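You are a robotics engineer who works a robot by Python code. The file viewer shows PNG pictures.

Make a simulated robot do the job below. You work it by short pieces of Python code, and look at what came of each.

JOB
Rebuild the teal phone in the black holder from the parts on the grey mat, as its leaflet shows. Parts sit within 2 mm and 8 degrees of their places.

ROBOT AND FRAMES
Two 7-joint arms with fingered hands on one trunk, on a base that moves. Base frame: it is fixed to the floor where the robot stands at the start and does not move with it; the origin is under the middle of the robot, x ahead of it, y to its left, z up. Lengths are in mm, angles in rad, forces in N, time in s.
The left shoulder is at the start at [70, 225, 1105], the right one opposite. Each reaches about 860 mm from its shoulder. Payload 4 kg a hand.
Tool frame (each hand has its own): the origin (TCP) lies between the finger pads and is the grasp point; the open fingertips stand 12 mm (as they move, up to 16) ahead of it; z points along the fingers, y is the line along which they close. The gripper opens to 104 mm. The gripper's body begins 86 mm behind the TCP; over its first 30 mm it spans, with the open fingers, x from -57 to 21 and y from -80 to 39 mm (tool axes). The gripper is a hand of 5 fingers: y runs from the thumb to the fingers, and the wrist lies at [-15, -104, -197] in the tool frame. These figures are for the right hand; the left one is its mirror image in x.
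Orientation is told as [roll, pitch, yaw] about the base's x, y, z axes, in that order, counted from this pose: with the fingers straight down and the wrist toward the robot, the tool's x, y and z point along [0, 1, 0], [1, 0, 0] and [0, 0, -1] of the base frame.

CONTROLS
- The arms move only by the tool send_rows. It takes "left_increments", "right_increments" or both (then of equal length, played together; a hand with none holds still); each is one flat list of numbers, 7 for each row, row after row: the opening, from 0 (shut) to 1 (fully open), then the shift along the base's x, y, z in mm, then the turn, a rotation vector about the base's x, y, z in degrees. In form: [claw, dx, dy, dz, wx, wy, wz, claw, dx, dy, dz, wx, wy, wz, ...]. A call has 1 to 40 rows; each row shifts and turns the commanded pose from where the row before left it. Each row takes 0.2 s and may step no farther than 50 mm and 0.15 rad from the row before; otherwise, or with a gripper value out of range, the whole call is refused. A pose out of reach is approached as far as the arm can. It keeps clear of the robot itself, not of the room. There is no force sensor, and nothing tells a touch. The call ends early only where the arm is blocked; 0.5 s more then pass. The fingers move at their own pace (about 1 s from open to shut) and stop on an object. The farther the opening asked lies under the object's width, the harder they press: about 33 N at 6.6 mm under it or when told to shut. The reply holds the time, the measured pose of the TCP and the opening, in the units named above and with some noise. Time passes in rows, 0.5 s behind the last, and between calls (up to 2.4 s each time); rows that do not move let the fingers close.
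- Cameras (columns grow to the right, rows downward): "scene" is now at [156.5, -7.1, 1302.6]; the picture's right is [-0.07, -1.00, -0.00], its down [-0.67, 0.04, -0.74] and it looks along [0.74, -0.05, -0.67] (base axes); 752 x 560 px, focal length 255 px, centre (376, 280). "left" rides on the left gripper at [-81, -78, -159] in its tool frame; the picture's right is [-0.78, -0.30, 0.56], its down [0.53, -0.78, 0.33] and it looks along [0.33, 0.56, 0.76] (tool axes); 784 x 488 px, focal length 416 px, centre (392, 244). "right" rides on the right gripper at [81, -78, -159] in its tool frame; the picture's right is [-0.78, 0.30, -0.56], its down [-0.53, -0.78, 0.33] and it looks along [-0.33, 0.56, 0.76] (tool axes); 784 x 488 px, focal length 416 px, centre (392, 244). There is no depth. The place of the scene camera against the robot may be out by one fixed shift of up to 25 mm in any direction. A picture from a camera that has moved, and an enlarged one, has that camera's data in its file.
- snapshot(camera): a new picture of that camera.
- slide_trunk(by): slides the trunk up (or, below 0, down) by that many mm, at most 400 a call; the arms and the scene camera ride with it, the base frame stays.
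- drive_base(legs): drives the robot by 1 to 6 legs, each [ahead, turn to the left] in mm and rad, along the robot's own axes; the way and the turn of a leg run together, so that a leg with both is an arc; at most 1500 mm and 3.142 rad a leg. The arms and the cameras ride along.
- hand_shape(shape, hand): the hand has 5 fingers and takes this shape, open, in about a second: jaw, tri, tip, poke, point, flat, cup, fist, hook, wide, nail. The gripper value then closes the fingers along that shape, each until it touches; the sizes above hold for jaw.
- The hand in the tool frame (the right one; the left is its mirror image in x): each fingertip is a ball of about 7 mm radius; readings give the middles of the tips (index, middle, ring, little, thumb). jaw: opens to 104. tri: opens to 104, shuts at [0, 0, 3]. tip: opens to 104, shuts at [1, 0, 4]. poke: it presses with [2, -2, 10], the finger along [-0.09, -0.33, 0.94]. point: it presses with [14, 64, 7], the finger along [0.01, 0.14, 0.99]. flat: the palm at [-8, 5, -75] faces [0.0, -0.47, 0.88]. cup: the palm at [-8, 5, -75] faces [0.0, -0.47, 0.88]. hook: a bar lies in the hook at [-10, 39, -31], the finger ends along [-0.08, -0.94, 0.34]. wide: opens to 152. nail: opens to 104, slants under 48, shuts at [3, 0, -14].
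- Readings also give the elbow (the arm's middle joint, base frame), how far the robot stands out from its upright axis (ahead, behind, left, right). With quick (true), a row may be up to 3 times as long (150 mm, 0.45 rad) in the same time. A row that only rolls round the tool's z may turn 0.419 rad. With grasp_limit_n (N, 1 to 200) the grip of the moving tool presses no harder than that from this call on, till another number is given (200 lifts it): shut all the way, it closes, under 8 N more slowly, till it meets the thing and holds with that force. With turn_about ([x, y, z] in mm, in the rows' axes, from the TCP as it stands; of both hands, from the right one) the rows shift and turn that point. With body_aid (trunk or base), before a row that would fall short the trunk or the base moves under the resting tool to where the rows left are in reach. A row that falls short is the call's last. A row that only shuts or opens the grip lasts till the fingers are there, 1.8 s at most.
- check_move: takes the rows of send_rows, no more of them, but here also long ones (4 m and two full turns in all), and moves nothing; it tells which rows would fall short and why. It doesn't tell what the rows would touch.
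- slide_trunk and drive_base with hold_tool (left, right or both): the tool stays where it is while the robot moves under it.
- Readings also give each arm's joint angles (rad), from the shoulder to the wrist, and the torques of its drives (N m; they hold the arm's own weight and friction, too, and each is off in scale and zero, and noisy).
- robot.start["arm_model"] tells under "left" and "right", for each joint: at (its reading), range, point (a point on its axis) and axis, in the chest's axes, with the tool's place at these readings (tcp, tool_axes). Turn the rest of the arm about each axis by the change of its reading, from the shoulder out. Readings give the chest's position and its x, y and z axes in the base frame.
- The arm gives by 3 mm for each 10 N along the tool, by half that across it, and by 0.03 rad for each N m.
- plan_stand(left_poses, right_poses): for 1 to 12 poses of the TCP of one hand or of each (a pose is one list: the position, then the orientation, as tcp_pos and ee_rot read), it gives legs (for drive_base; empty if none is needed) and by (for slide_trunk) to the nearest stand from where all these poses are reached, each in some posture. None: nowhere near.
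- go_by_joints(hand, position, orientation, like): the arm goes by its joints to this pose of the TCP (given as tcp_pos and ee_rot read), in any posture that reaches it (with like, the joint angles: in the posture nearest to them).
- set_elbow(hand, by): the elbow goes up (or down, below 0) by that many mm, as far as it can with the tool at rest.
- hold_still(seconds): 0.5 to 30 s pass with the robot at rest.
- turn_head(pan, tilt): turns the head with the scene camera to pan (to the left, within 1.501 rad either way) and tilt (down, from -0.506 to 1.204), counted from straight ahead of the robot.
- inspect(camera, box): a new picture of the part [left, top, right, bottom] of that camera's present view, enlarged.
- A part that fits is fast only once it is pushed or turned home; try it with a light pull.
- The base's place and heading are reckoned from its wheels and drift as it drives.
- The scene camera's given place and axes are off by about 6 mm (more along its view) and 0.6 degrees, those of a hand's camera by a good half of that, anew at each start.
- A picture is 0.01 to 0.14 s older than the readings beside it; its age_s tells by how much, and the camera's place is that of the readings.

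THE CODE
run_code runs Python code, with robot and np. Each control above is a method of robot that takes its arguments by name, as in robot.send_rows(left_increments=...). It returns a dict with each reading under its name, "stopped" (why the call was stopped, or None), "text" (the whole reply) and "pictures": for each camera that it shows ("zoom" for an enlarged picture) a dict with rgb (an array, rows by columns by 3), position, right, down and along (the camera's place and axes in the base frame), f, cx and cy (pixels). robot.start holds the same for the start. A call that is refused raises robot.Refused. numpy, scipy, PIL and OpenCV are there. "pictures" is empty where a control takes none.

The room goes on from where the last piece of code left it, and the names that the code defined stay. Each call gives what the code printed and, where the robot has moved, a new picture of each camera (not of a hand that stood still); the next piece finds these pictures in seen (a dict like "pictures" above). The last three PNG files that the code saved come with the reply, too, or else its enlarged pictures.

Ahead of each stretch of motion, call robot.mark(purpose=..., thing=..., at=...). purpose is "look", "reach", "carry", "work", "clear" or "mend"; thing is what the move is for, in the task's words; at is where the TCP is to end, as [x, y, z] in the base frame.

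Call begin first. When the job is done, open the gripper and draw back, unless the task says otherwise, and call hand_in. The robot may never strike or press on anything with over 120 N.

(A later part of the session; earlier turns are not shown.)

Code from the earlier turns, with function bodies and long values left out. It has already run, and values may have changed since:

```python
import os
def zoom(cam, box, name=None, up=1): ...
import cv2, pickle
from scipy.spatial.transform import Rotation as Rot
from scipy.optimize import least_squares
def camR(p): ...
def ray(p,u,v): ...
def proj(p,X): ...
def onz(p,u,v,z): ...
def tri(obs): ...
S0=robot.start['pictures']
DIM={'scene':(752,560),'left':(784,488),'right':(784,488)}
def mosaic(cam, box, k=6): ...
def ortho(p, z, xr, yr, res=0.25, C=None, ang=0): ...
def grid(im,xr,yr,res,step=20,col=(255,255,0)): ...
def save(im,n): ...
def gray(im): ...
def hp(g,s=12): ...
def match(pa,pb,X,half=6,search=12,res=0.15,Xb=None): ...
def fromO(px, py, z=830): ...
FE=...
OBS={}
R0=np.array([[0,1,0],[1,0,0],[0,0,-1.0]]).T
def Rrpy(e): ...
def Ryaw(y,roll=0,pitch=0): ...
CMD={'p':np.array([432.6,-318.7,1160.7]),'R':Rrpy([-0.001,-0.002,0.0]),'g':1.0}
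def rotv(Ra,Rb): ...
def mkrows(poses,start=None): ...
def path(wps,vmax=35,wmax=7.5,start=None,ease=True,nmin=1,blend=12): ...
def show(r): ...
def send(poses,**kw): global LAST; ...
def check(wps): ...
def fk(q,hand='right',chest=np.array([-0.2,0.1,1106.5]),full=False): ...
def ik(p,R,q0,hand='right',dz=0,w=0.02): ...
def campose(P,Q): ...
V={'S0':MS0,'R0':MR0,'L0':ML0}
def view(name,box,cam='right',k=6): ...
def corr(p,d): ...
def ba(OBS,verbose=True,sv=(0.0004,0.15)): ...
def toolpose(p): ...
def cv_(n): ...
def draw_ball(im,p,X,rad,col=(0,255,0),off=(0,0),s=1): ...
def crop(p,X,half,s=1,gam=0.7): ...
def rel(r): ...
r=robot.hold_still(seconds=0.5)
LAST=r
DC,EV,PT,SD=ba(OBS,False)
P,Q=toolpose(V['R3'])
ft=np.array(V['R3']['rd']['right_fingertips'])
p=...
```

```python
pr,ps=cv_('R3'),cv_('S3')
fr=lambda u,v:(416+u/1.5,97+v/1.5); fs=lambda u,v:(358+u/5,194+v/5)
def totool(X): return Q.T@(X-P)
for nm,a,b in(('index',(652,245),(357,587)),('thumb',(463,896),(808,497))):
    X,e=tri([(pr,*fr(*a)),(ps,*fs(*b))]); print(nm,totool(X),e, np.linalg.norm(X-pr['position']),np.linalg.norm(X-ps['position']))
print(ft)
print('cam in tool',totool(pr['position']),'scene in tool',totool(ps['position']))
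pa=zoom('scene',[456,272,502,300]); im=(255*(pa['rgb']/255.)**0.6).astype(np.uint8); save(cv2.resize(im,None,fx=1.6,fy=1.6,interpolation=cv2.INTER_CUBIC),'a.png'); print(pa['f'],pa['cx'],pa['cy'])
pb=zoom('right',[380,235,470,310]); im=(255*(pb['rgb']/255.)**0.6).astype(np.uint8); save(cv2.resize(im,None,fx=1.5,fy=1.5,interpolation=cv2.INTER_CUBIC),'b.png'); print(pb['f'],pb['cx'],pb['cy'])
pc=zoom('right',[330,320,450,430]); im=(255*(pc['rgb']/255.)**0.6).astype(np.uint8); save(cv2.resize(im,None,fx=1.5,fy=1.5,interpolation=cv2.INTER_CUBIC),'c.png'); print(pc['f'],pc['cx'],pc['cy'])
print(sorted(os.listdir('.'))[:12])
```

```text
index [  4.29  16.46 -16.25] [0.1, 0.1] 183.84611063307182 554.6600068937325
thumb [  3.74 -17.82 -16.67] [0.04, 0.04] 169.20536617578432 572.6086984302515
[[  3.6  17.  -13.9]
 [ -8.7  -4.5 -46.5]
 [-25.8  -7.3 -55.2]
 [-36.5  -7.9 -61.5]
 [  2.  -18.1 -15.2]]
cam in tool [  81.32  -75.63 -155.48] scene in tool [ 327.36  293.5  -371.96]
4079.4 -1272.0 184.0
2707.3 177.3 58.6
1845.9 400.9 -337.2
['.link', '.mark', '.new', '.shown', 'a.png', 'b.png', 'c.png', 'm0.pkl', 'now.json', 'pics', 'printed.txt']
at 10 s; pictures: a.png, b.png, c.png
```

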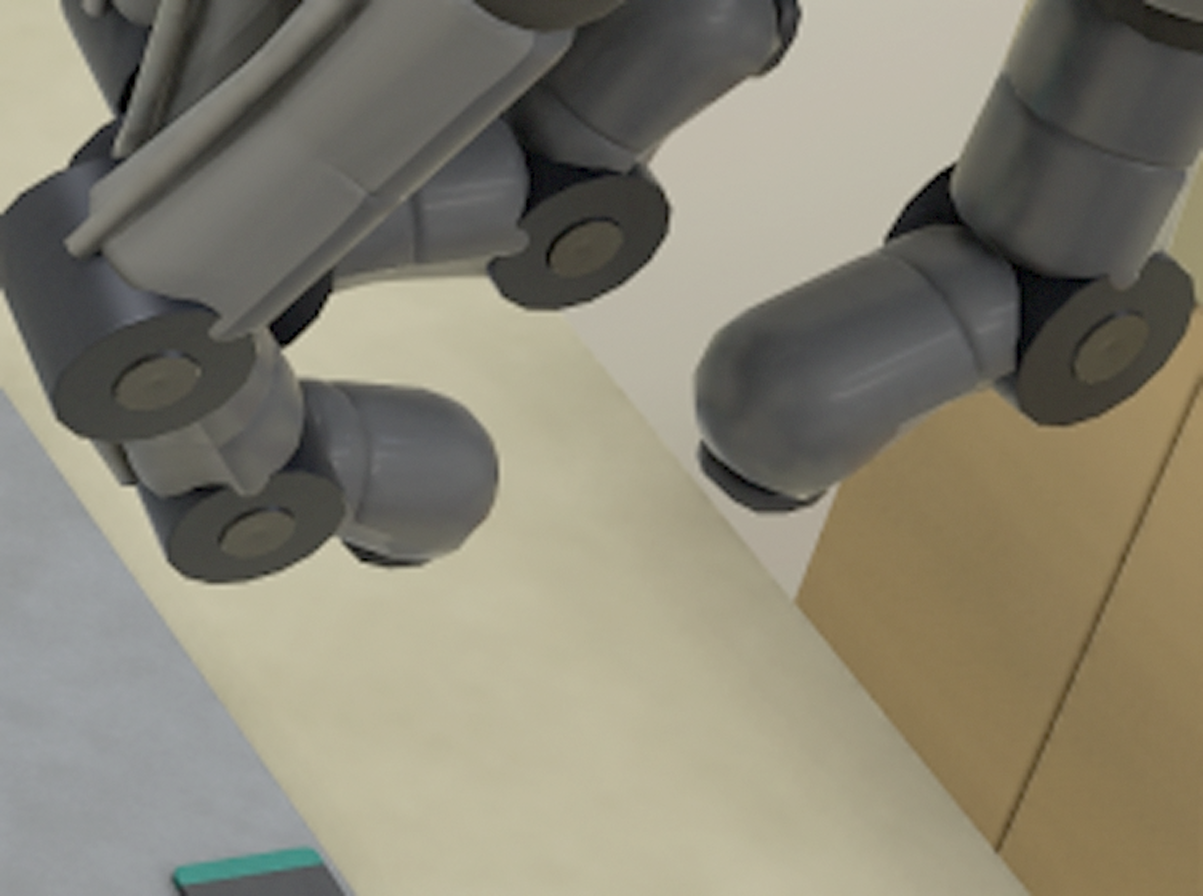

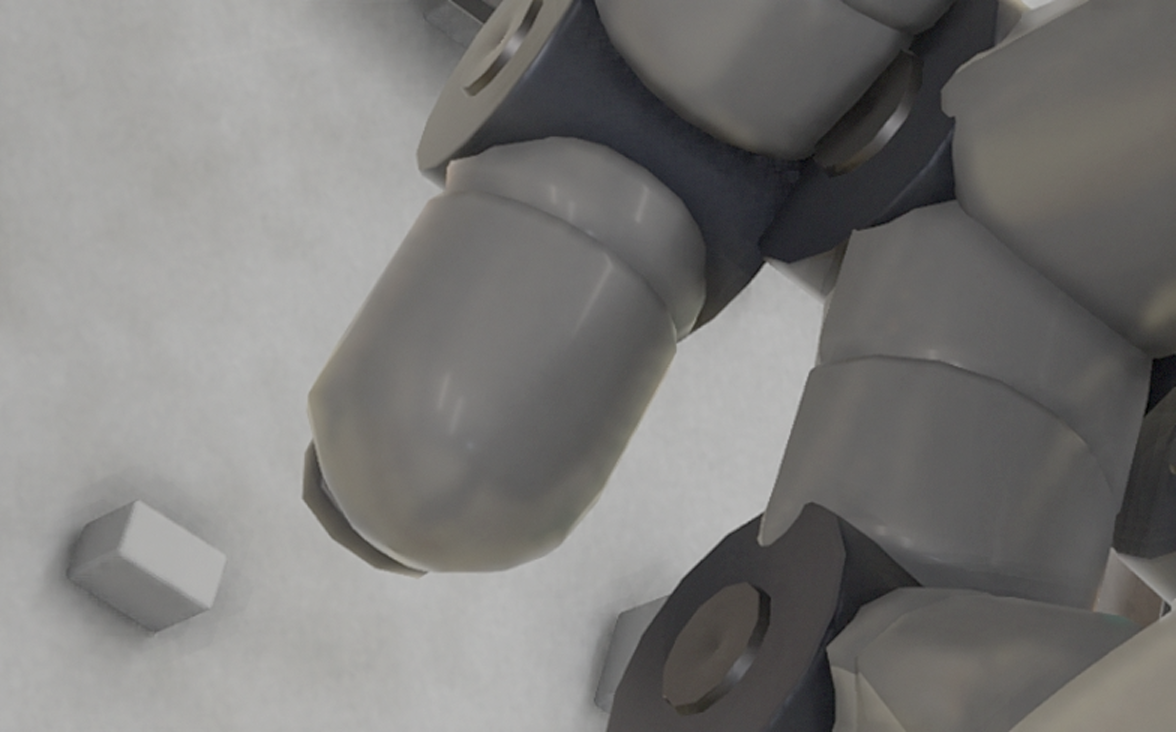

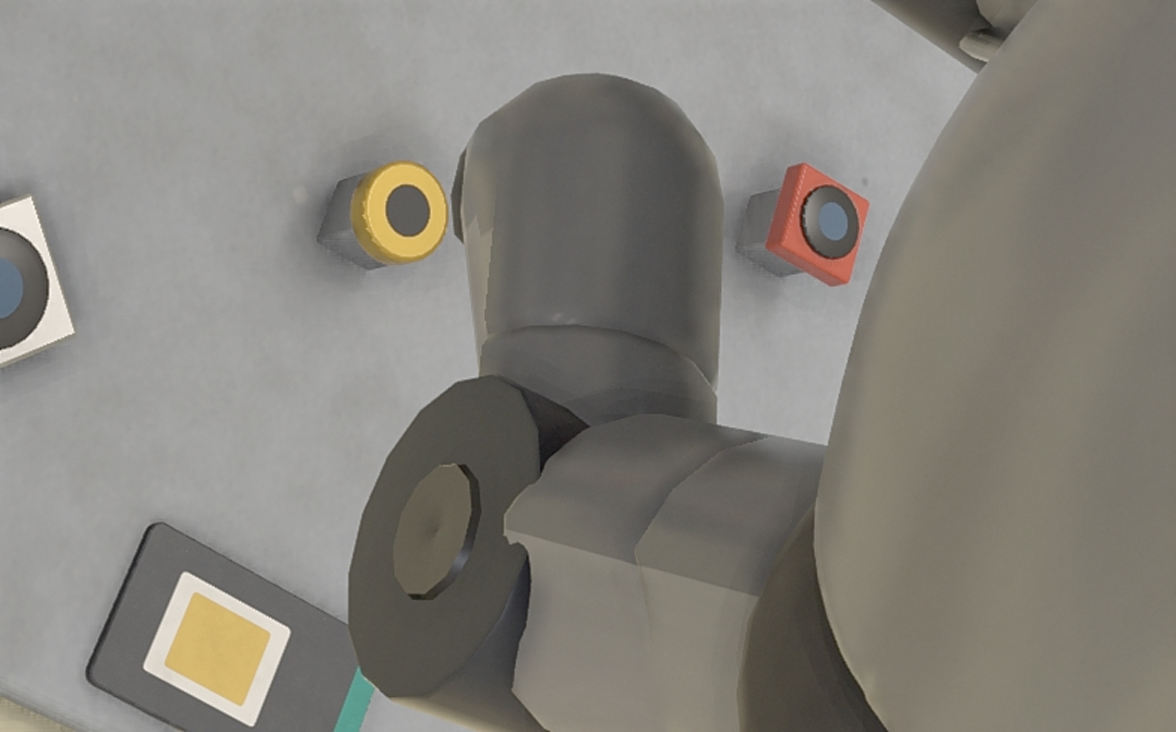

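```python
def cz(p): return corr(p,DC['right' if p['rgb'].shape[1]==784 else 'scene'])
A_,B_,C_=cz(pa),cz(pb),cz(pc)
X,e=tri([(A_,1112/1.6,346/1.6),(C_,433/1.5,530/1.5)]); Jt=totool(X); print('thumb IP',Jt,e)
X,e=tri([(A_,257/1.6,531/1.6),(B_,497/1.5,42/1.5)]); Ji=totool(X); print('index DIP',Ji,e)
bi=np.array([4.29,16.46,-16.25]); bt=np.array([3.74,-17.82,-16.67])
def tray(p,u,v,s):
    o,d=ray(p,u/s,v/s); return totool(o),Q.T@d
data={'t':[tray(A_,u,v,1.6) for u,v in[(701,441),(697,465),(710,485),(730,500),(760,512),(795,511),(815,502),(825,490)]]+[tray(C_,u,v,1.5) for u,v in[(464,150),(456,170),(452,205),(455,232),(462,243)]],
'i':[tray(B_,u,v,1.5) for u,v in[(313,443),(304,455),(303,500),(330,535),(370,568),(415,577),(428,573)]]+[tray(A_,u,v,1.6) for u,v in[(343,541),(360,560),(390,567),(420,565),(432,559)]]}
def ell(x,f):
    b,sg,rr=(bt,1,7.7) if f=='t' else (bi,-1,6.9)
    c=b+np.array([x[6] if f=='t' else x[7],sg*x[0]*rr,x[1]*rr]); ph=x[2]+(x[8] if f=='t' else -x[8])
    ax=np.array([[1,0,0],[0,sg*np.cos(ph),np.sin(ph)],[0,-sg*np.sin(ph),np.cos(ph)]]).T
    return c,ax,np.array([x[3],x[4],x[5]])*rr
def rs(x):
    out=[]
    for f in data:
        c,ax,s=ell(x,f)
        for o,d in data[f]:
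            o2=ax.T@(o-c)/s; d2=ax.T@d/s; t=-o2@d2/(d2@d2); q=o2+t*d2; nq=np.linalg.norm(q); n=q/nq/s
            out.append((nq-1)/np.linalg.norm(n))
    return np.r_[np.array(out)/0.15,(x[5]-0.13)/0.05,x[6]/0.5,x[7]/0.5,x[8]/0.1]
for ph in(0.0,0.3,-0.3):
    s=least_squares(rs,[0.2,0.9,ph,0.65,0.7,0.13,0,0,0]); print(s.x,s.cost)
    for f in data:
        c,ax,sz=ell(s.x,f); print(f,'centre',c,'front',c+ax[:,1]*sz[1],'lowest z',c[2]+np.linalg.norm(ax[2]*sz),sz)
```

```text
thumb IP [ 10.13 -40.24 -22.5 ] [0.05, 0.05]
index DIP [  9.97  33.62 -18.84] [0.11, 0.11]
[ 0.14  0.99 -0.12  0.63  0.66  0.16  0.55 -0.79  0.08] 9.307249213478602
t centre [  4.29 -16.73  -9.01] front [  4.29 -11.66  -9.23] lowest z -7.763706195223919 [4.88 5.07 1.23]
i centre [ 3.5  15.48 -9.39] front [  3.5   11.03 -10.28] lowest z -7.982734202509253 [4.37 4.54 1.1 ]
[ 0.14  0.99 -0.12  0.63  0.66  0.16  0.55 -0.79  0.08] 9.307249214443528
t centre [  4.29 -16.73  -9.01] front [  4.29 -11.66  -9.23] lowest z -7.763692488684931 [4.88 5.07 1.23]
i centre [ 3.5  15.48 -9.39] front [  3.5   11.03 -10.28] lowest z -7.9827172568886064 [4.37 4.54 1.1 ]
[ 0.14  0.99 -0.12  0.63  0.66  0.16  0.55 -0.79  0.08] 9.307249215385964
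t centre [  4.29 -16.73  -9.01] front [  4.29 -11.66  -9.23] lowest z -7.763686700439662 [4.88 5.07 1.23]
i centre [ 3.5  15.48 -9.39] front [  3.5   11.03 -10.28] lowest z -7.9827122668588535 [4.37 4.54 1.1 ]
at 10 s; pictures: none, as the robot has not moved
```

```python
def panel(X,views,half=10,res=0.05,ang=0,step=2,gam=0.8,marks=()):
    ims=[]
    hx,hy=(half,half) if np.isscalar(half) else half
    for n in views:
        p=cv_(n) if isinstance(n,str) else n
        im=ortho(p,X[2],(-hx,hx),(-hy,hy),res,C=X,ang=np.radians(ang)); im=(255*(im/255.)**gam).astype(np.uint8)
        for x in np.arange(-(hx//step)*step,hx+1e-6,step):
            for y in np.arange(-(hy//step)*step,hy+1e-6,step):
                cv2.drawMarker(im,(int(round((hy-y)/res-0.5)),int(round((hx-x)/res-0.5))),(255,0,255) if x==0 and y==0 else (0,255,0),cv2.MARKER_CROSS,11 if x==0 and y==0 else 3,1)
        for (a,b) in marks: # half sizes of a centred rectangle
            cv2.rectangle(im,(int(round((hy-b)/res-0.5)),int(round((hx-a)/res-0.5))),(int(round((hy+b)/res-0.5)),int(round((hx+a)/res-0.5))),(0,255,255),1)
        cv2.putText(im,n if isinstance(n,str) else '',(4,16),0,0.55,(255,255,0),1); ims.append(im)
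    return np.hstack(ims)
def blob(p,X,maskf,half=9,res=0.05):
    im=ortho(p,X[2],(-half,half),(-half,half),res,C=X).astype(float)
    m=maskf(im).astype(np.uint8); n,lab,st,cen=cv2.connectedComponentsWithStats(m)
    c0=np.array([half/res]*2); best=[(np.linalg.norm(cen[i]-c0),i) for i in range(1,n) if st[i,4]*res*res>2]
    if not best: return None
    i=min(best)[1]; Y=np.array([X[0]+half-(cen[i][1]+.5)*res,X[1]+half-(cen[i][0]+.5)*res,X[2]])
    return proj(p,Y)[0],st[i,4]*res*res,Y
lens=lambda im:(im[...,2]>im[...,0]*1.25)&(im[...,1]>im[...,0]*1.12)&(im[...,2]<im[...,1]*1.5)&(im[...,2]>45)
dark=lambda im:(im.max(2)<75)&(np.ptp(im,axis=2)<22)
for k,X,f in(('gold',PT['gold'],dark),('red',PT['red'],lens),('blue',np.array([604,-233.5,838.5]),lens),('silver',np.array([524,-249,831.5]),lens)):
    ob=[]
    for n in('S0','R0','R1','R2','R3'):
        b=blob(cv_(n),X,f)
        if b is not None and b[1]<30 and np.linalg.norm(b[2]-X)<3: ob.append((n,b))
    print(k,[(n,round(b[1],1)) for n,b in ob])
    if len(ob)>1:
        T,e=tri([(cv_(n),*b[0]) for n,b in ob]); print('  ',T,e); PT[k+'_top']=T; OBS[k+'_top']={n:b[0] for n,b in ob}
save(np.vstack([panel(PT[k+'_top'],['S0','R0','R1','R2'],9,0.06,9.5) for k in('gold','red','blue','silver')]),'a.png')
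```

```text
gold [('S0', np.float64(14.7)), ('R0', np.float64(16.8)), ('R1', np.float64(17.3)), ('R2', np.float64(18.3)), ('R3', np.float64(18.4))]
   [ 554.22 -221.14  837.95] [0.03, 0.09, 0.11, 0.06, 0.19]
red [('S0', np.float64(15.4)), ('R0', np.float64(13.0)), ('R1', np.float64(12.9)), ('R2', np.float64(12.4)), ('R3', np.float64(12.4))]
   [ 598.11 -191.78  839.33] [0.07, 0.06, 0.12, 0.07, 0.25]
blue [('S0', np.float64(10.4)), ('R0', np.float64(8.3)), ('R1', np.float64(8.4))]
   [ 604.8  -233.24  838.98] [0.04, 0.0, 0.04]
silver [('S0', np.float64(27.8)), ('R0', np.float64(25.0)), ('R1', np.float64(24.4)), ('R2', np.float64(23.9)), ('R3', np.float64(24.2))]
   [ 524.61 -249.56  831.43] [0.07, 0.08, 0.1, 0.06, 0.17]
at 10 s; pictures: a.png
```

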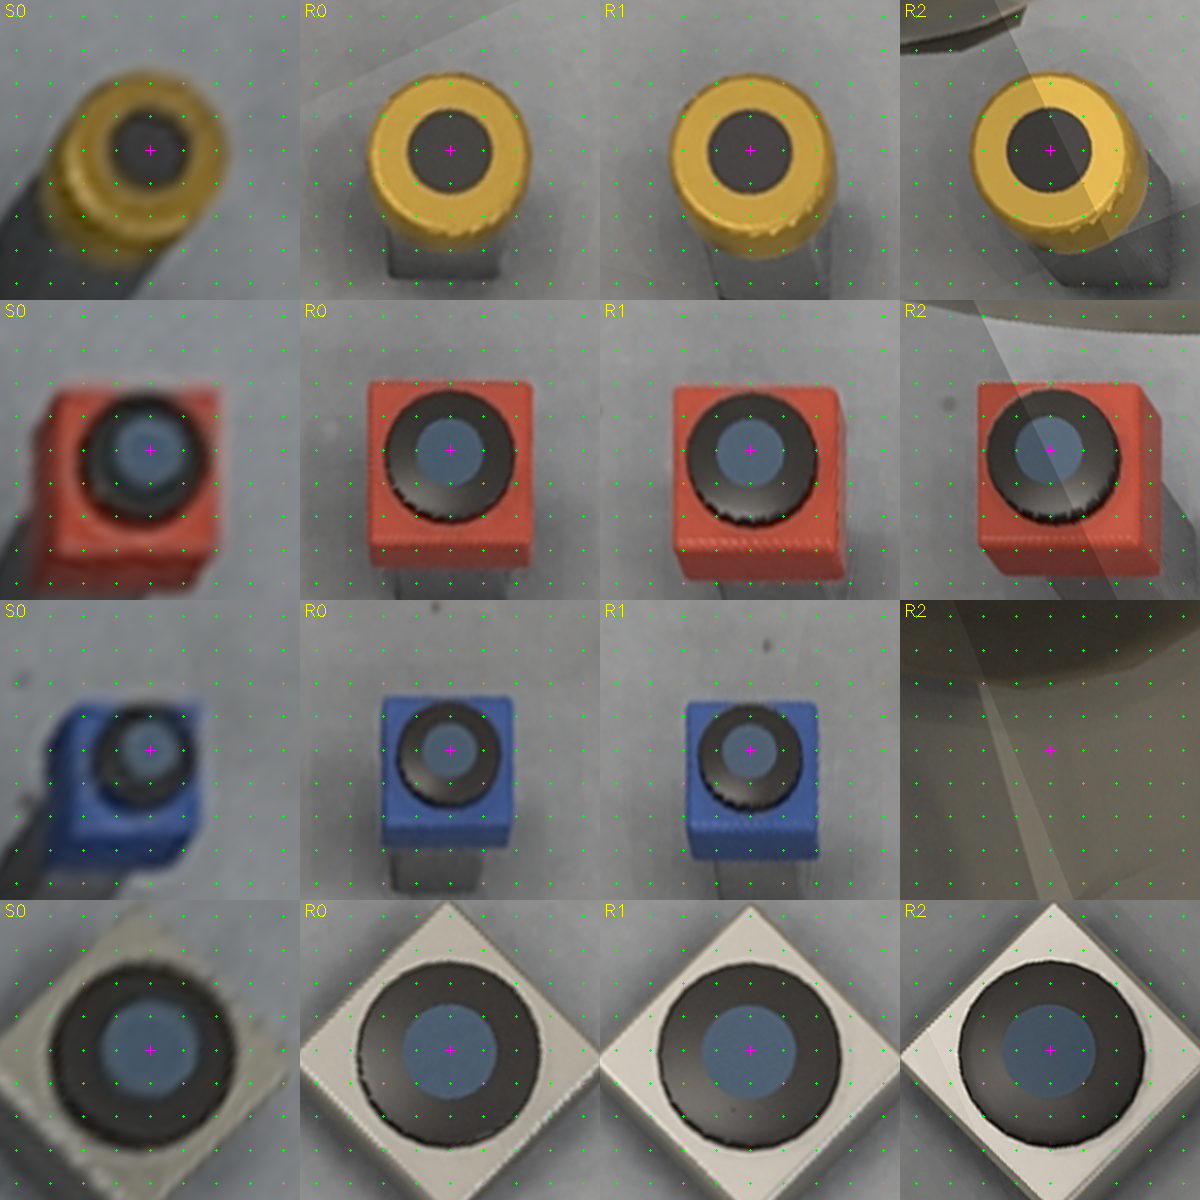

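```python
d=(PT['phB']-PT['phA'])+(PT['phD']-PT['phC']); print(np.degrees(np.arctan2(d[0],-d[1])))
PA=9.55; ZF=845.34
PC=np.array([429.6,-172.2])
def ph(v,u,z=ZF):
    a=np.radians(PA); return np.array([PC[0]+np.cos(a)*v-np.sin(a)*u,PC[1]+np.sin(a)*v+np.cos(a)*u,z])
def toph(X):
    a=np.radians(PA); d=np.array(X[:2])-PC; return np.array([np.cos(a)*d[0]+np.sin(a)*d[1],-np.sin(a)*d[0]+np.cos(a)*d[1],X[2]-ZF])
xr=(-42,42);yr=(-68,102)
for n,f in(('R1','a.png'),('R2','b.png')):
    save(grid(ortho(cv_(n),ZF+1,xr,yr,0.12,C=PC,ang=np.radians(PA)),xr,yr,0.12,10),f)
save(np.vstack([panel(ph(25.5,-51,ZF+dz),['S0','R0','R1','R2'],14,0.08,PA) for dz in(0,1,5)]),'c.png')
```

```text
9.63202455309022
at 10 s; pictures: a.png, b.png, c.png
```

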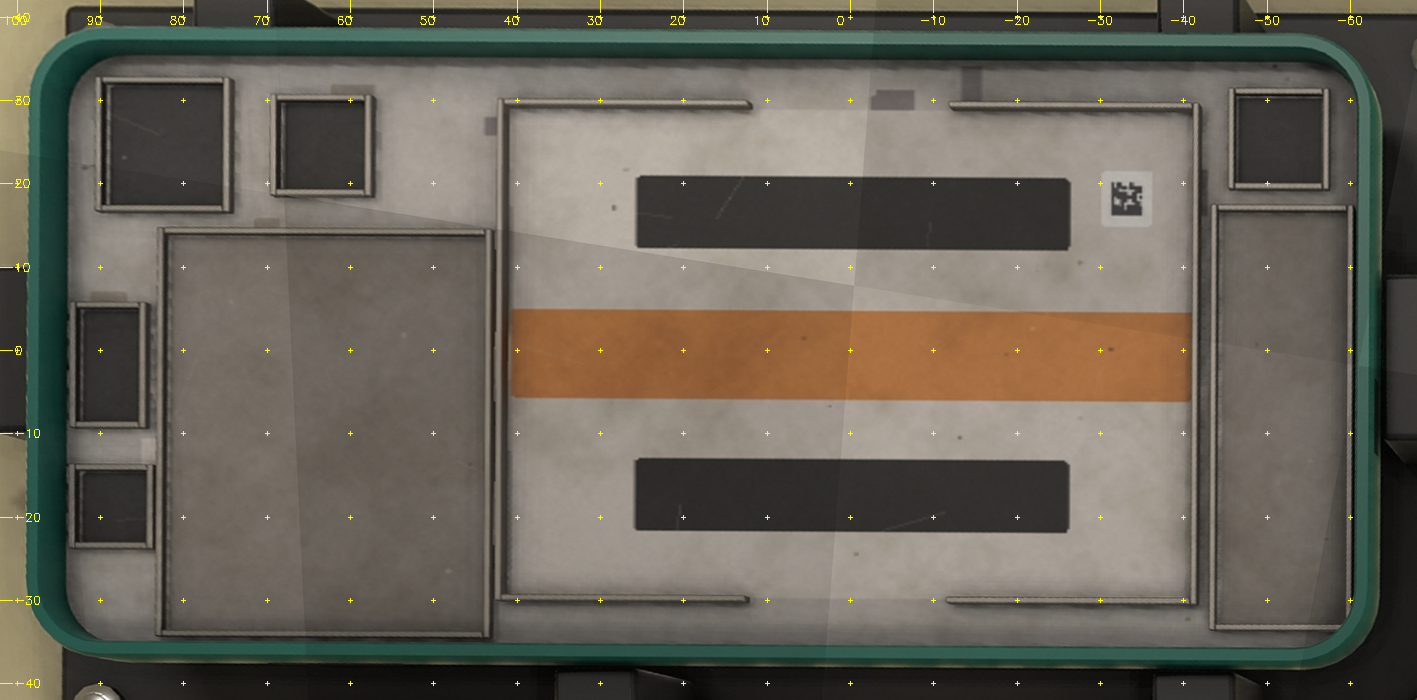

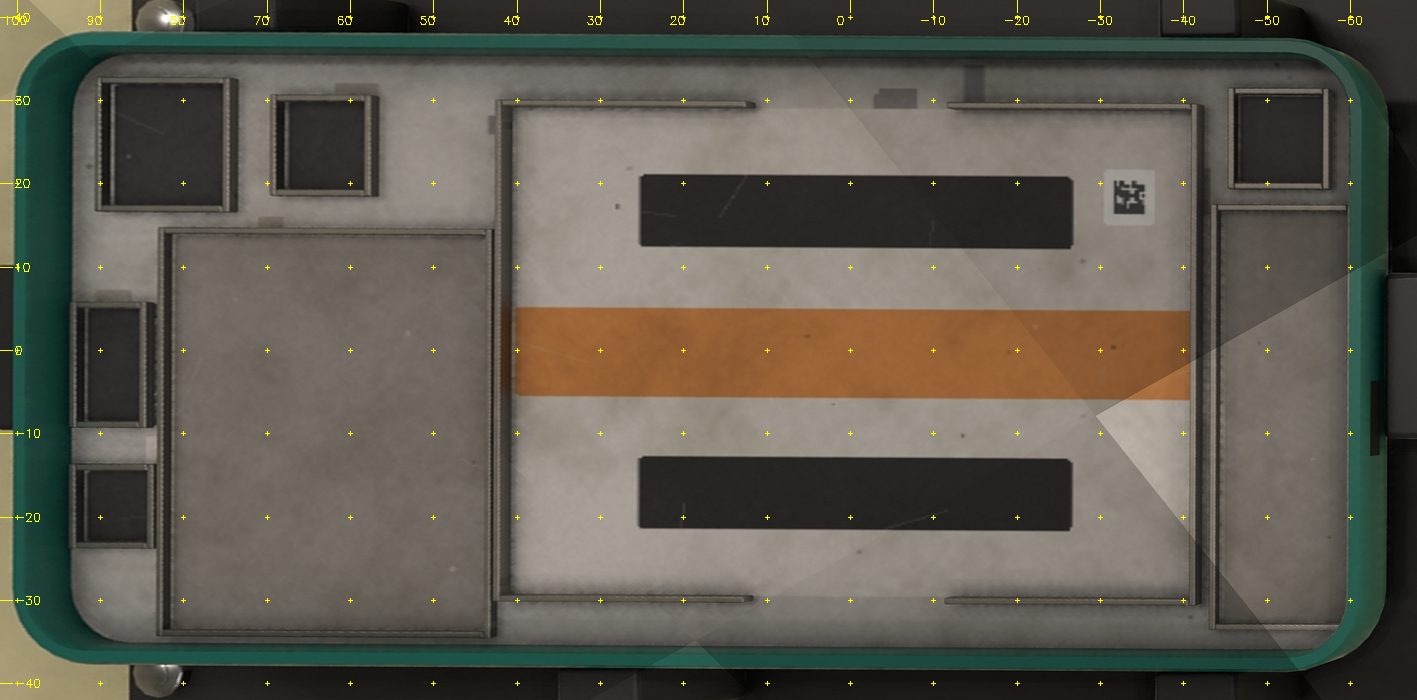

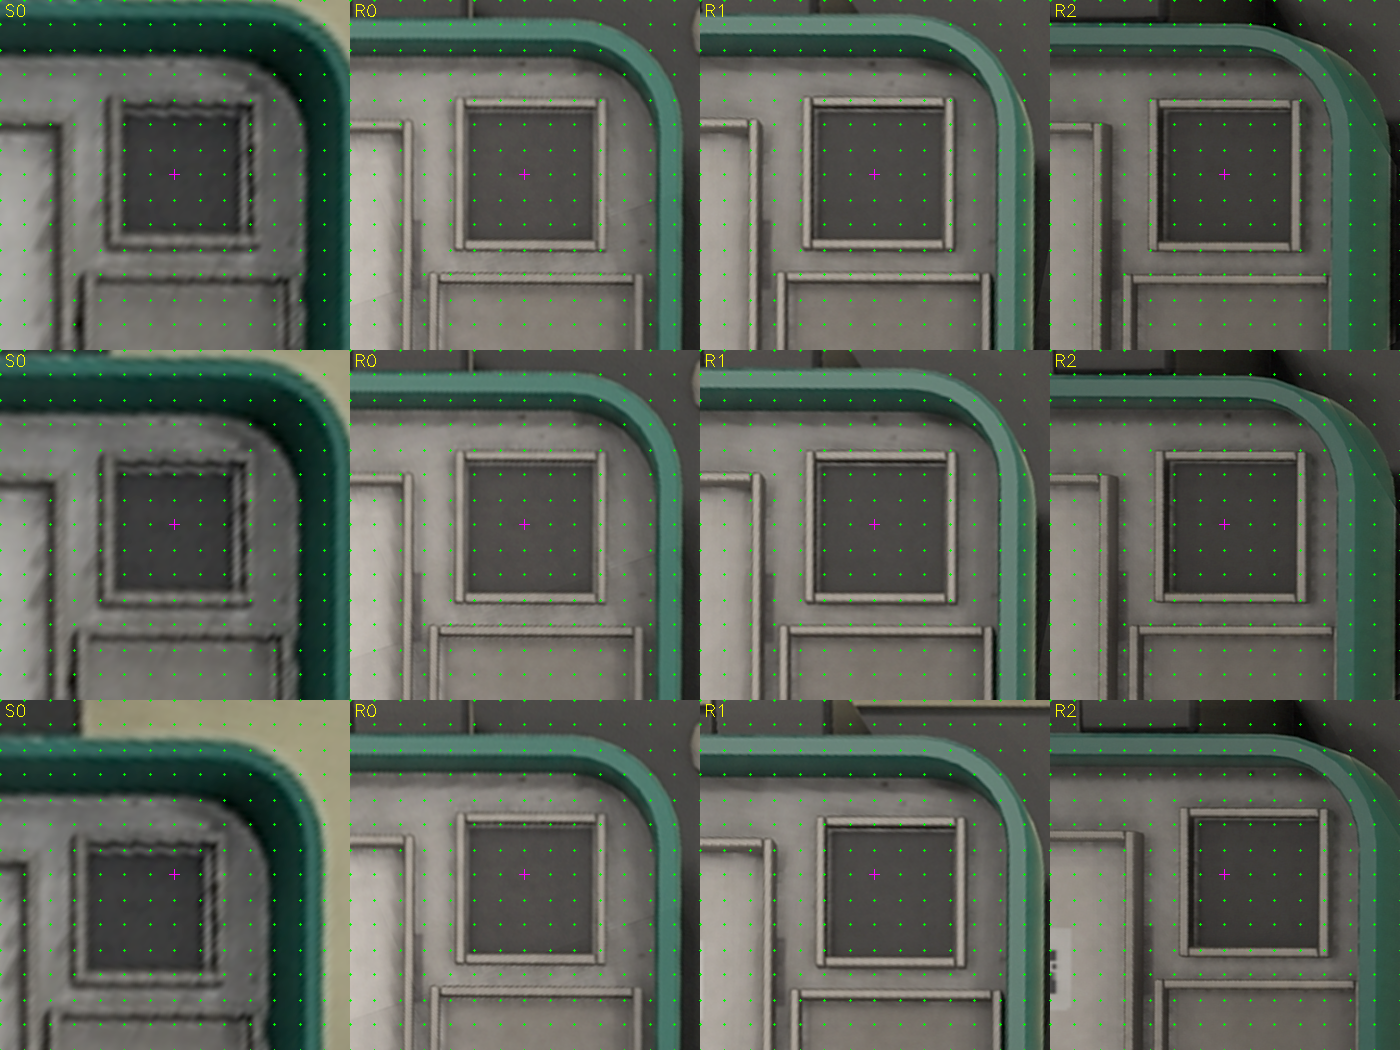

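```python
G=np.array([3.9,-0.3,-9.7])   # middle between the nail edges, tool frame
def now():
    p=robot.snapshot(camera='right')['pictures']['right']; return toolpose(p)
def state(Gp=None):
    P,Q=now(); Gp=G if Gp is None else Gp
    X=P+Q@Gp; off=X-(CMD['p']+CMD['R']@Gp)
    e=np.degrees(Rot.from_matrix(Q@R0.T).as_euler('xyz')); print('grip point',X,'off',off,'rpy',e); return X,off
def tcp(X,R,off=0,Gp=None): return np.array(X,float)-R@(G if Gp is None else Gp)-off
def rest(n=1): return None
def hold(poses,n=1): return poses+[poses[-1]]*n
X,off=state()
Rg=Ryaw(99.3)
MOT=np.array([554.22,-221.14,836.7])
send(hold(path([(tcp(MOT+[0,0,30],Rg,off),Rg,20/104),(tcp(MOT+[0,0,10],Rg,off),Rg,20/104)],vmax=22),1))
X,off=state()
def look(name,X,hr=40,hs=22,scene=True):
    """sharp pictures round the point X from the hand camera and the scene camera"""
    p=robot.snapshot(camera='right')['pictures']['right']; c=proj(corr(p,DC['right']),X)[0]
    l,t=int(np.clip(c[0]-63,0,784-127)),int(np.clip(c[1]-hr,0,488-2*hr))
    view('R'+name,[l,t,l+127,t+2*hr-2])
    if scene:
        c=proj(cv_('S0'),X)[0]; l,t=int(c[0]-61),int(c[1]-50); view('S'+name,[l,t,l+122,t+90],'scene')
def showlook(name,X,f='a.png',hr=330,hs=110):
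    a,_=crop(cv_('R'+name),X,hr,1.0); b,_=crop(cv_('S'+name),X,hs,3.0)
    h=max(a.shape[0],b.shape[0]); pad=lambda im:np.pad(im,((0,h-im.shape[0]),(0,0),(0,0)))
    save(np.hstack([pad(a),pad(b)]),f)
look('4',X-[0,0,4],hr=78); showlook('4',X-[0,0,4])
save(panel(PT['gold_top'],['R2','R4','S4'],9,0.05,9.5),'b.png')
```

```text
grip point [ 518.91 -243.38  934.9 ] off [0.71 0.56 0.2 ] rpy [-0.08 -0.22 99.58]
t 11.6 tcp [558.2, -220.8, 837.5] err [ 0.89 -0.03  0.7 ] rpy [ 0.06 -0.23 99.58] gap 19.5 tips [  2.8  17.6 -13.1] [  2.  -18.1 -15.2] stop None
   q [1.211, 0.778, -1.187, 1.299, 1.916, -1.433, -1.3] tq [17.27, 1.62, 6.24, 2.51, 0.6, -0.02, -0.13] elbow [306.4, -442.6, 1022.2] chest [0.4, -0.1, 1104.9]
grip point [ 554.62 -220.26  845.89] off [ 1.11  1.44 -0.61] rpy [ 0.04 -0.25 99.57]
Traceback (most recent call last):
  File "code28", line 28, in <module>
    look('4',X-[0,0,4],hr=78); showlook('4',X-[0,0,4])
                               ~~~~~~~~^^^^^^^^^^^^^^^
  File "code28", line 25, in showlook
    a,_=crop(cv_('R'+name),X,hr,1.0); b,_=crop(cv_('S'+name),X,hs,3.0)
                                          ~~~~^^^^^^^^^^^^^^^^^^^^^^^^
  File "code20", line 22, in crop
    if s!=1: im=cv2.resize(im,None,fx=s,fy=s,interpolation=cv2.INTER_CUBIC)
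                ~~~~~~~~~~^^^^^^^^^^^^^^^^^^^^^^^^^^^^^^^^^^^^^^^^^^^^^^^^^
cv2.error: OpenCV(4.12.0) /io/opencv/modules/imgproc/src/resize.cpp:4208: error: (-215:Assertion failed) !ssize.empty() in function 'resize'
at 12 s; pictures: scene, right, 146_zoom.png, 147_zoom.png, 148_zoom.png
```

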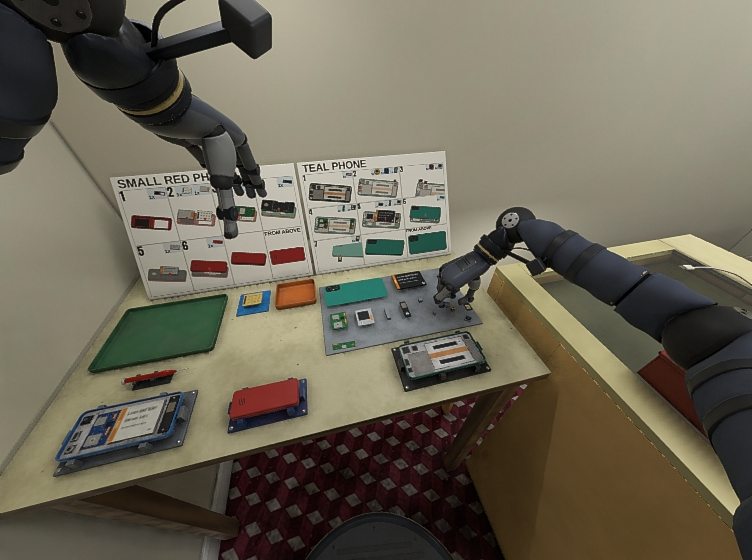

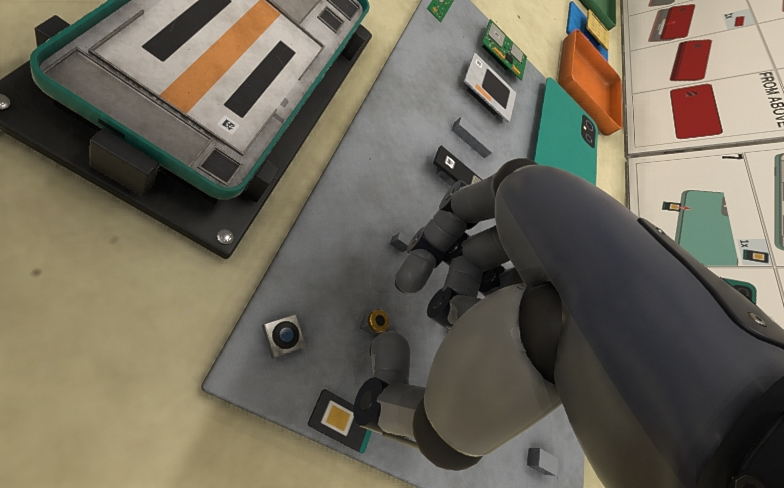

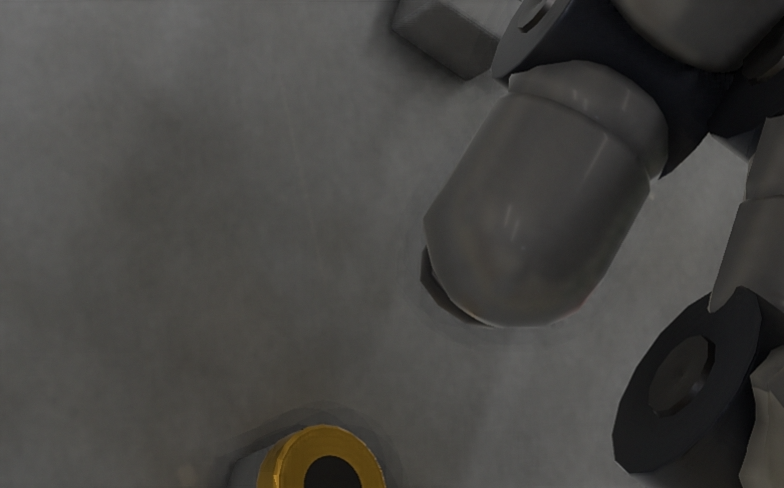

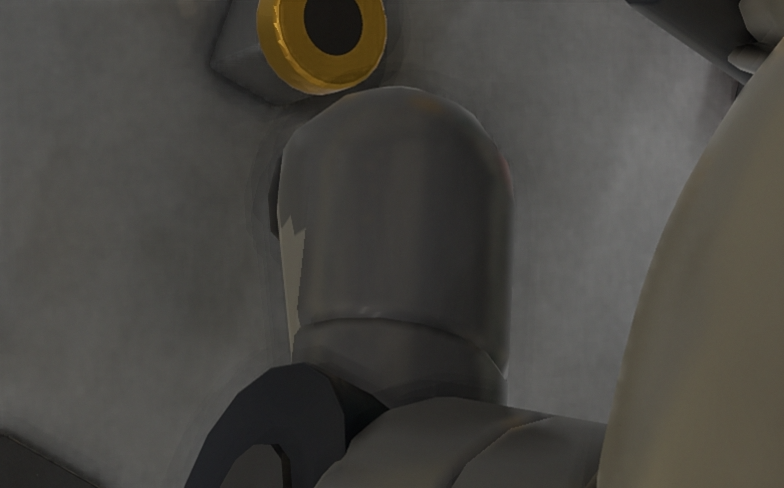

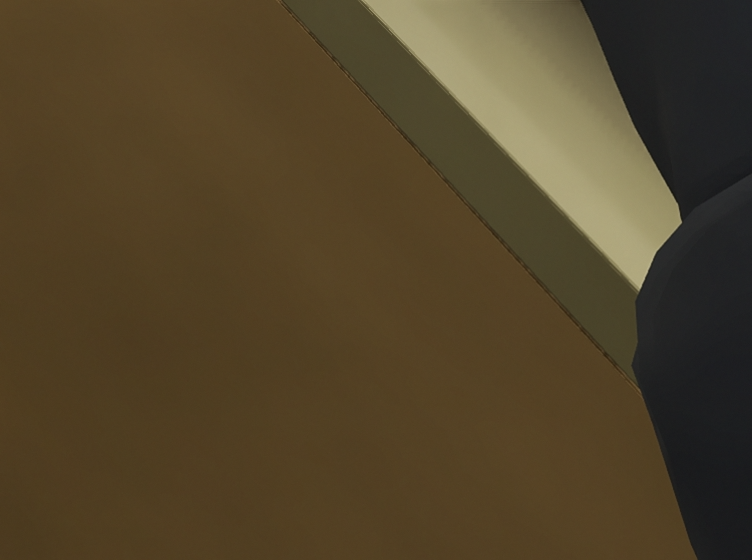

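```python
SC0=corr(S0['scene'],DC['scene']); RC0=corr(S0['right'],DC['right'])
def look(name,X,hr=78,scene=True):
    p=robot.snapshot(camera='right')['pictures']['right']; c=proj(corr(p,DC['right']),X)[0]
    l,t=int(np.clip(c[0]-63,0,784-127)),int(np.clip(c[1]-hr,0,488-2*hr))
    view('R'+name,[l,t,l+127,t+2*hr-2])
    if scene:
        c=proj(SC0,X)[0]; l,t=int(c[0]-61),int(c[1]-50); view('S'+name,[l,t,l+122,t+90],'scene')
look('4',X-[0,0,4]); showlook('4',X-[0,0,4])
save(panel(PT['gold_top'],['R2','R4','S4'],9,0.05,9.5),'b.png')
print('cabinet corner',tri([(SC0,497,267),(RC0,340,229)]))
zc=tri([(SC0,497,267),(RC0,340,229)])[0][2]
print('cab near edge',onz(SC0,752,545,zc),'box corners at cab top',onz(SC0,640,372,zc),onz(SC0,752,470,zc), 'box rim if 60 high',onz(SC0,660,351,zc+60))
b=blob(cv_('R4'),PT['gold_top'],lambda im:(im.max(2)<45)&(np.ptp(im,axis=2)<15),half=4); print(b)
```

```text
cabinet corner (array([ 647.51, -356.89,  880.3 ]), [0.08, 0.08])
cab near edge [ 138.21 -429.39  880.3 ] box corners at cab top [ 344.05 -479.58  880.3 ] [ 201.8  -509.78  880.3 ] box rim if 60 high [ 347.6  -473.48  940.3 ]
(array([331.69, 488.36]), np.float64(19.1075), array([ 553.73, -221.83,  837.95]))
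at 12 s; pictures: a.png, b.png
```

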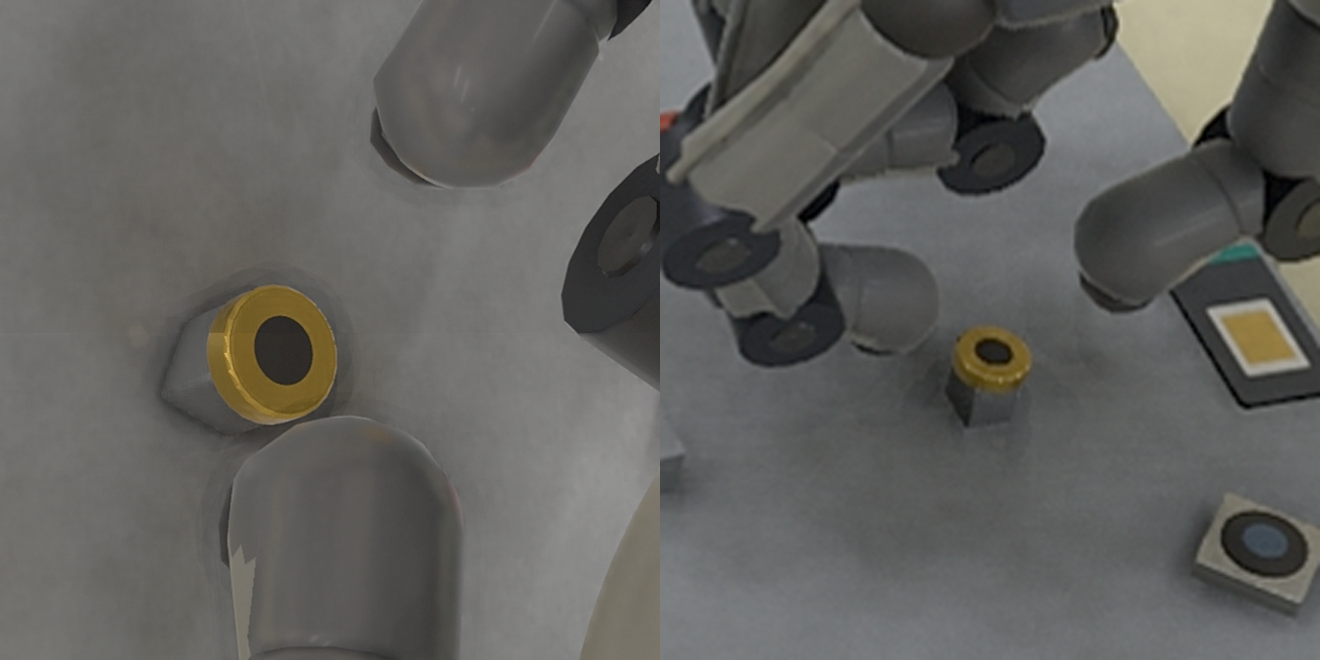

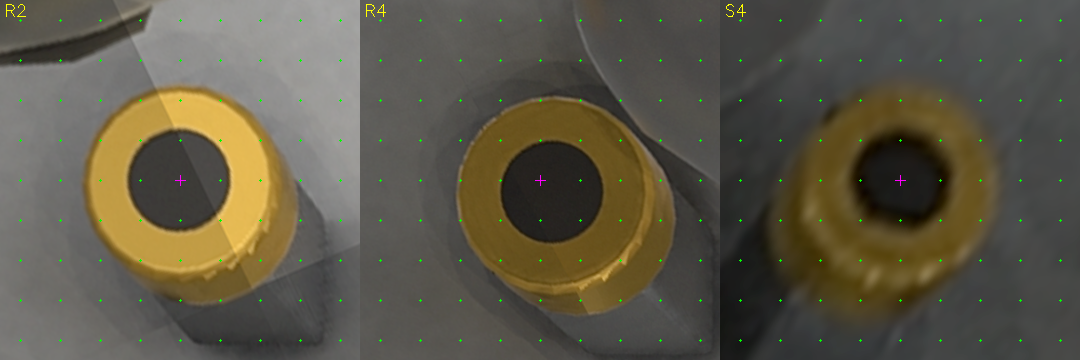

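```python
save(cv2.resize(S0['scene']['rgb'][310:500,600:752],None,fx=5,fy=5,interpolation=cv2.INTER_CUBIC),'a.png')
FH={k:FE[k][2] for k in FE}
FIX=[k for k in PT if k in FE and k not in('red','gold','ear','phO1','phO2','phM','phP1','phP2','phP4','phP3')]
# more marks on the phone (rib corners) and the holder screws
EXTRA={'cS':ph(24.6,82.5,ZF+1),'cR':ph(24.6,63.5,ZF+1)}
def refview(k,p):
    """the reference view that sees feature k from the most similar direction"""
    d=PT[k]-p['position']; d/=np.linalg.norm(d); best=None
    for n in OBS[k]:
        q=cv_(n); e=PT[k]-q['position']; L=np.linalg.norm(e); sc=np.degrees(np.arccos(np.clip(d@e/L,-1,1)))+L/q['f']*100
        if best is None or sc<best[0]: best=(sc,n)
    return best[1]
def tile(cam,c,k=6):
    W,H=DIM[cam]; tw,th=int(W/k),int(H/k); x0=int(np.clip(c[0]-tw/2,0,W-tw)); y0=int(np.clip(c[1]-th/2,0,H-th))
    p=robot.inspect(camera=cam,box=[x0,y0,x0+tw,y0+th])['pictures']['zoom']; p['cam']=cam; return p
def locate(verbose=True,skip=()):
    p0=robot.snapshot(camera='right')['pictures']['right']; pc=corr(p0,DC['right']); ob=[]
    for k in FIX:
        if k in skip: continue
        if (PT[k]-pc['position'])@pc['along']<50: continue
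        c=proj(pc,PT[k])[0]
        if not(8<c[0]<776 and 8<c[1]<480): continue
        if HANDMASK[int(c[1]),int(c[0])]: continue
        t=corr(tile('right',c),DC['right']); n=refview(k,pc); q=cv_(n)
        Xr=onz(q,*OBS[k][n],PT[k][2])
        m=match(q,t,Xr,min(FH[k],5),3,0.1,Xb=PT[k])
        if m and m[2]>0.88:
            uv=(m[1]-[t['cx'],t['cy']])/t['f']; ob.append((k,uv,m[2]))
    if len(ob)<2: print('locate: too few',ob); return np.zeros(6)
    Xs=np.array([PT[k] for k,_,_ in ob]); U=np.array([u for _,u,_ in ob]); L=np.linalg.norm(Xs-pc['position'],axis=1)[:,None]
    def d_of(x): # x: rotation (mrad, base axes) about the grip point and shift (mm)
        P,Q=toolpose(p0); c0=P+Q@G; dR=Rot.from_rotvec(x[:3]*1e-3).as_matrix(); R=camR(pc)
        pos=c0+dR@(pc['position']-c0)+x[3:]; return np.r_[Rot.from_matrix(R.T@dR@R).as_rotvec(),R.T@(pos-pc['position'])]
    def res(x):
        q=corr(pc,d_of(x)); e=((proj(q,Xs)-[q['cx'],q['cy']])/q['f']-U)*L
        return np.r_[(e/0.08).ravel(),x[:3]/2.0,x[3:]/1.0]
    s=least_squares(res,np.zeros(6),loss='soft_l1'); sd=np.sqrt(np.diag(np.linalg.inv(s.jac.T@s.jac)))
    e=s.fun[:-6].reshape(-1,2)*0.08
    if verbose: print('locate n',len(ob),'rot mrad',s.x[:3],'shift',s.x[3:],'sd',sd[3:],'rms',np.sqrt((e**2).mean()).round(2),[(ob[i][0],e[i].round(2).tolist()) for i in range(len(ob)) if np.abs(e[i]).max()>0.25])
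    FIXD.update(d=d_of(s.x),x=s.x,p0=p0,ob=ob); return s.x
FIXD={}
HANDMASK=np.zeros((488,784),np.uint8); cv2.fillPoly(HANDMASK,[np.array([(500,160),(540,160),(784,320),(784,488),(560,488),(555,410),(480,465),(420,465),(415,390),(440,330),(490,290)])],1)
locate(); print([k for k,_,_ in FIXD['ob']])
save(S0['scene']['rgb'][:40,:40],'b.png');save(S0['scene']['rgb'][:40,:40],'c.png')
```

```text
locate n 15 rot mrad [-0.72  0.19 -0.12] shift [0.03 0.16 0.93] sd [0.03 0.04 0.07] rms 0.03 []
['spot5', 'spot6', 'spot7', 'spot8', 'sim', 'mbQR', 'shQR', 'shO', 'spQR', 'covL', 'covR', 'phQR', 'phA', 'phB', 'phD']
at 12 s; pictures: a.png, b.png, c.png
```

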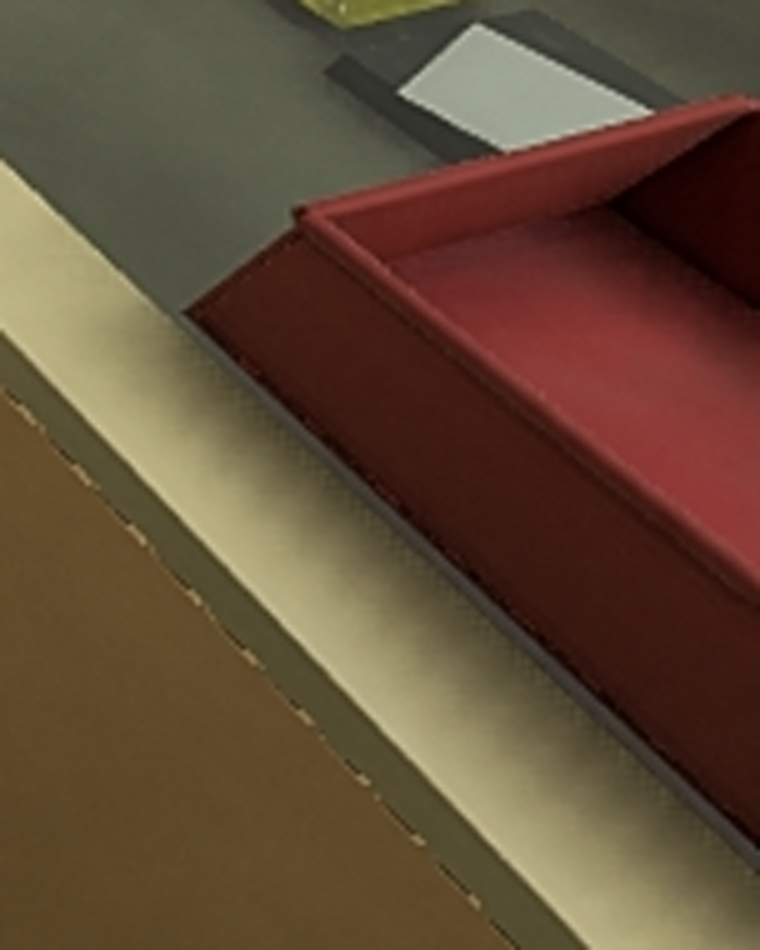

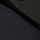

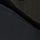

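```python
def fix(Gp=None,verbose=True,**kw):
    """true tool pose from the hand camera; returns the grip point and its offset from the commanded one"""
    global OFF,TP,TQ
    Gp=G if Gp is None else Gp
    x=locate(verbose,**kw); P,Q=toolpose(FIXD['p0']); c0=P+Q@G; dR=Rot.from_rotvec(x[:3]*1e-3).as_matrix()
    TP=c0+dR@(P-c0)+x[3:]; TQ=dR@Q; X=TP+TQ@Gp; OFF=X-(CMD['p']+CMD['R']@Gp)
    e=np.degrees(Rot.from_matrix(TQ@R0.T).as_euler('xyz')); print('grip point',X,'off',OFF,'rpy',e); return X
def ikmin(p,R,q0):
    q=np.array(q0,float); P0,Q0=fk(q)
    for t in np.linspace(0,1,20)[1:]:
        pt=P0+(p-P0)*t; Rt=Rot.from_rotvec(rotv(Q0,R)*t).as_matrix()@Q0
        for _ in range(3):
            P,Q,pts,ax=fk(q,full=True); J=np.vstack([np.cross(ax,P-pts).T/300,ax.T]); q=q+np.linalg.pinv(J)@np.r_[(pt-P)/300,rotv(Q,Rt)]
    return q,fk(q,full=True)[2][3]
print(ikmin(np.array([466,-218,842.]),Ryaw(99),LAST['right_joint angles']))
X=fix()
MOT=np.array([554.22,-221.14,836.5])
send(hold(path([(tcp(MOT,Rg,OFF),Rg,20/104)],vmax=5),1))
X=fix()
look('5',X); showlook('5',X)
```

```text
(array([ 1.12,  1.02, -1.18,  1.74,  1.92, -1.3 , -1.12]), array([ 242.37, -496.41, 1031.25]))
locate n 15 rot mrad [-0.72  0.19 -0.13] shift [0.03 0.16 0.93] sd [0.03 0.04 0.07] rms 0.03 []
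grip point [ 554.65 -220.1   846.82] off [1.14 1.6  0.32] rpy [ 0.06 -0.22 99.56]
t 12.5 tcp [557.0, -221.0, 825.9] err [ 0.12  0.81 -0.58] rpy [ 0.06 -0.23 99.58] gap 19.5 tips [  2.8  17.6 -13.1] [  2.  -18.1 -15.2] stop None
   q [1.19, 0.778, -1.187, 1.297, 1.909, -1.419, -1.314] tq [17.04, 1.89, 6.18, 2.97, 0.53, 0.11, -0.14] elbow [303.8, -446.0, 1018.0] chest [0.6, -0.1, 1104.9]
locate n 6 rot mrad [-0.29 -0.1   1.65] shift [-0.37  1.73  1.01] sd [0.05 0.07 0.18] rms 0.02 []
grip point [ 553.19 -221.23  835.43] off [ 0.1   1.51 -0.74] rpy [ 0.16 -0.31 99.55]
at 13 s; pictures: scene, right, a.png
```

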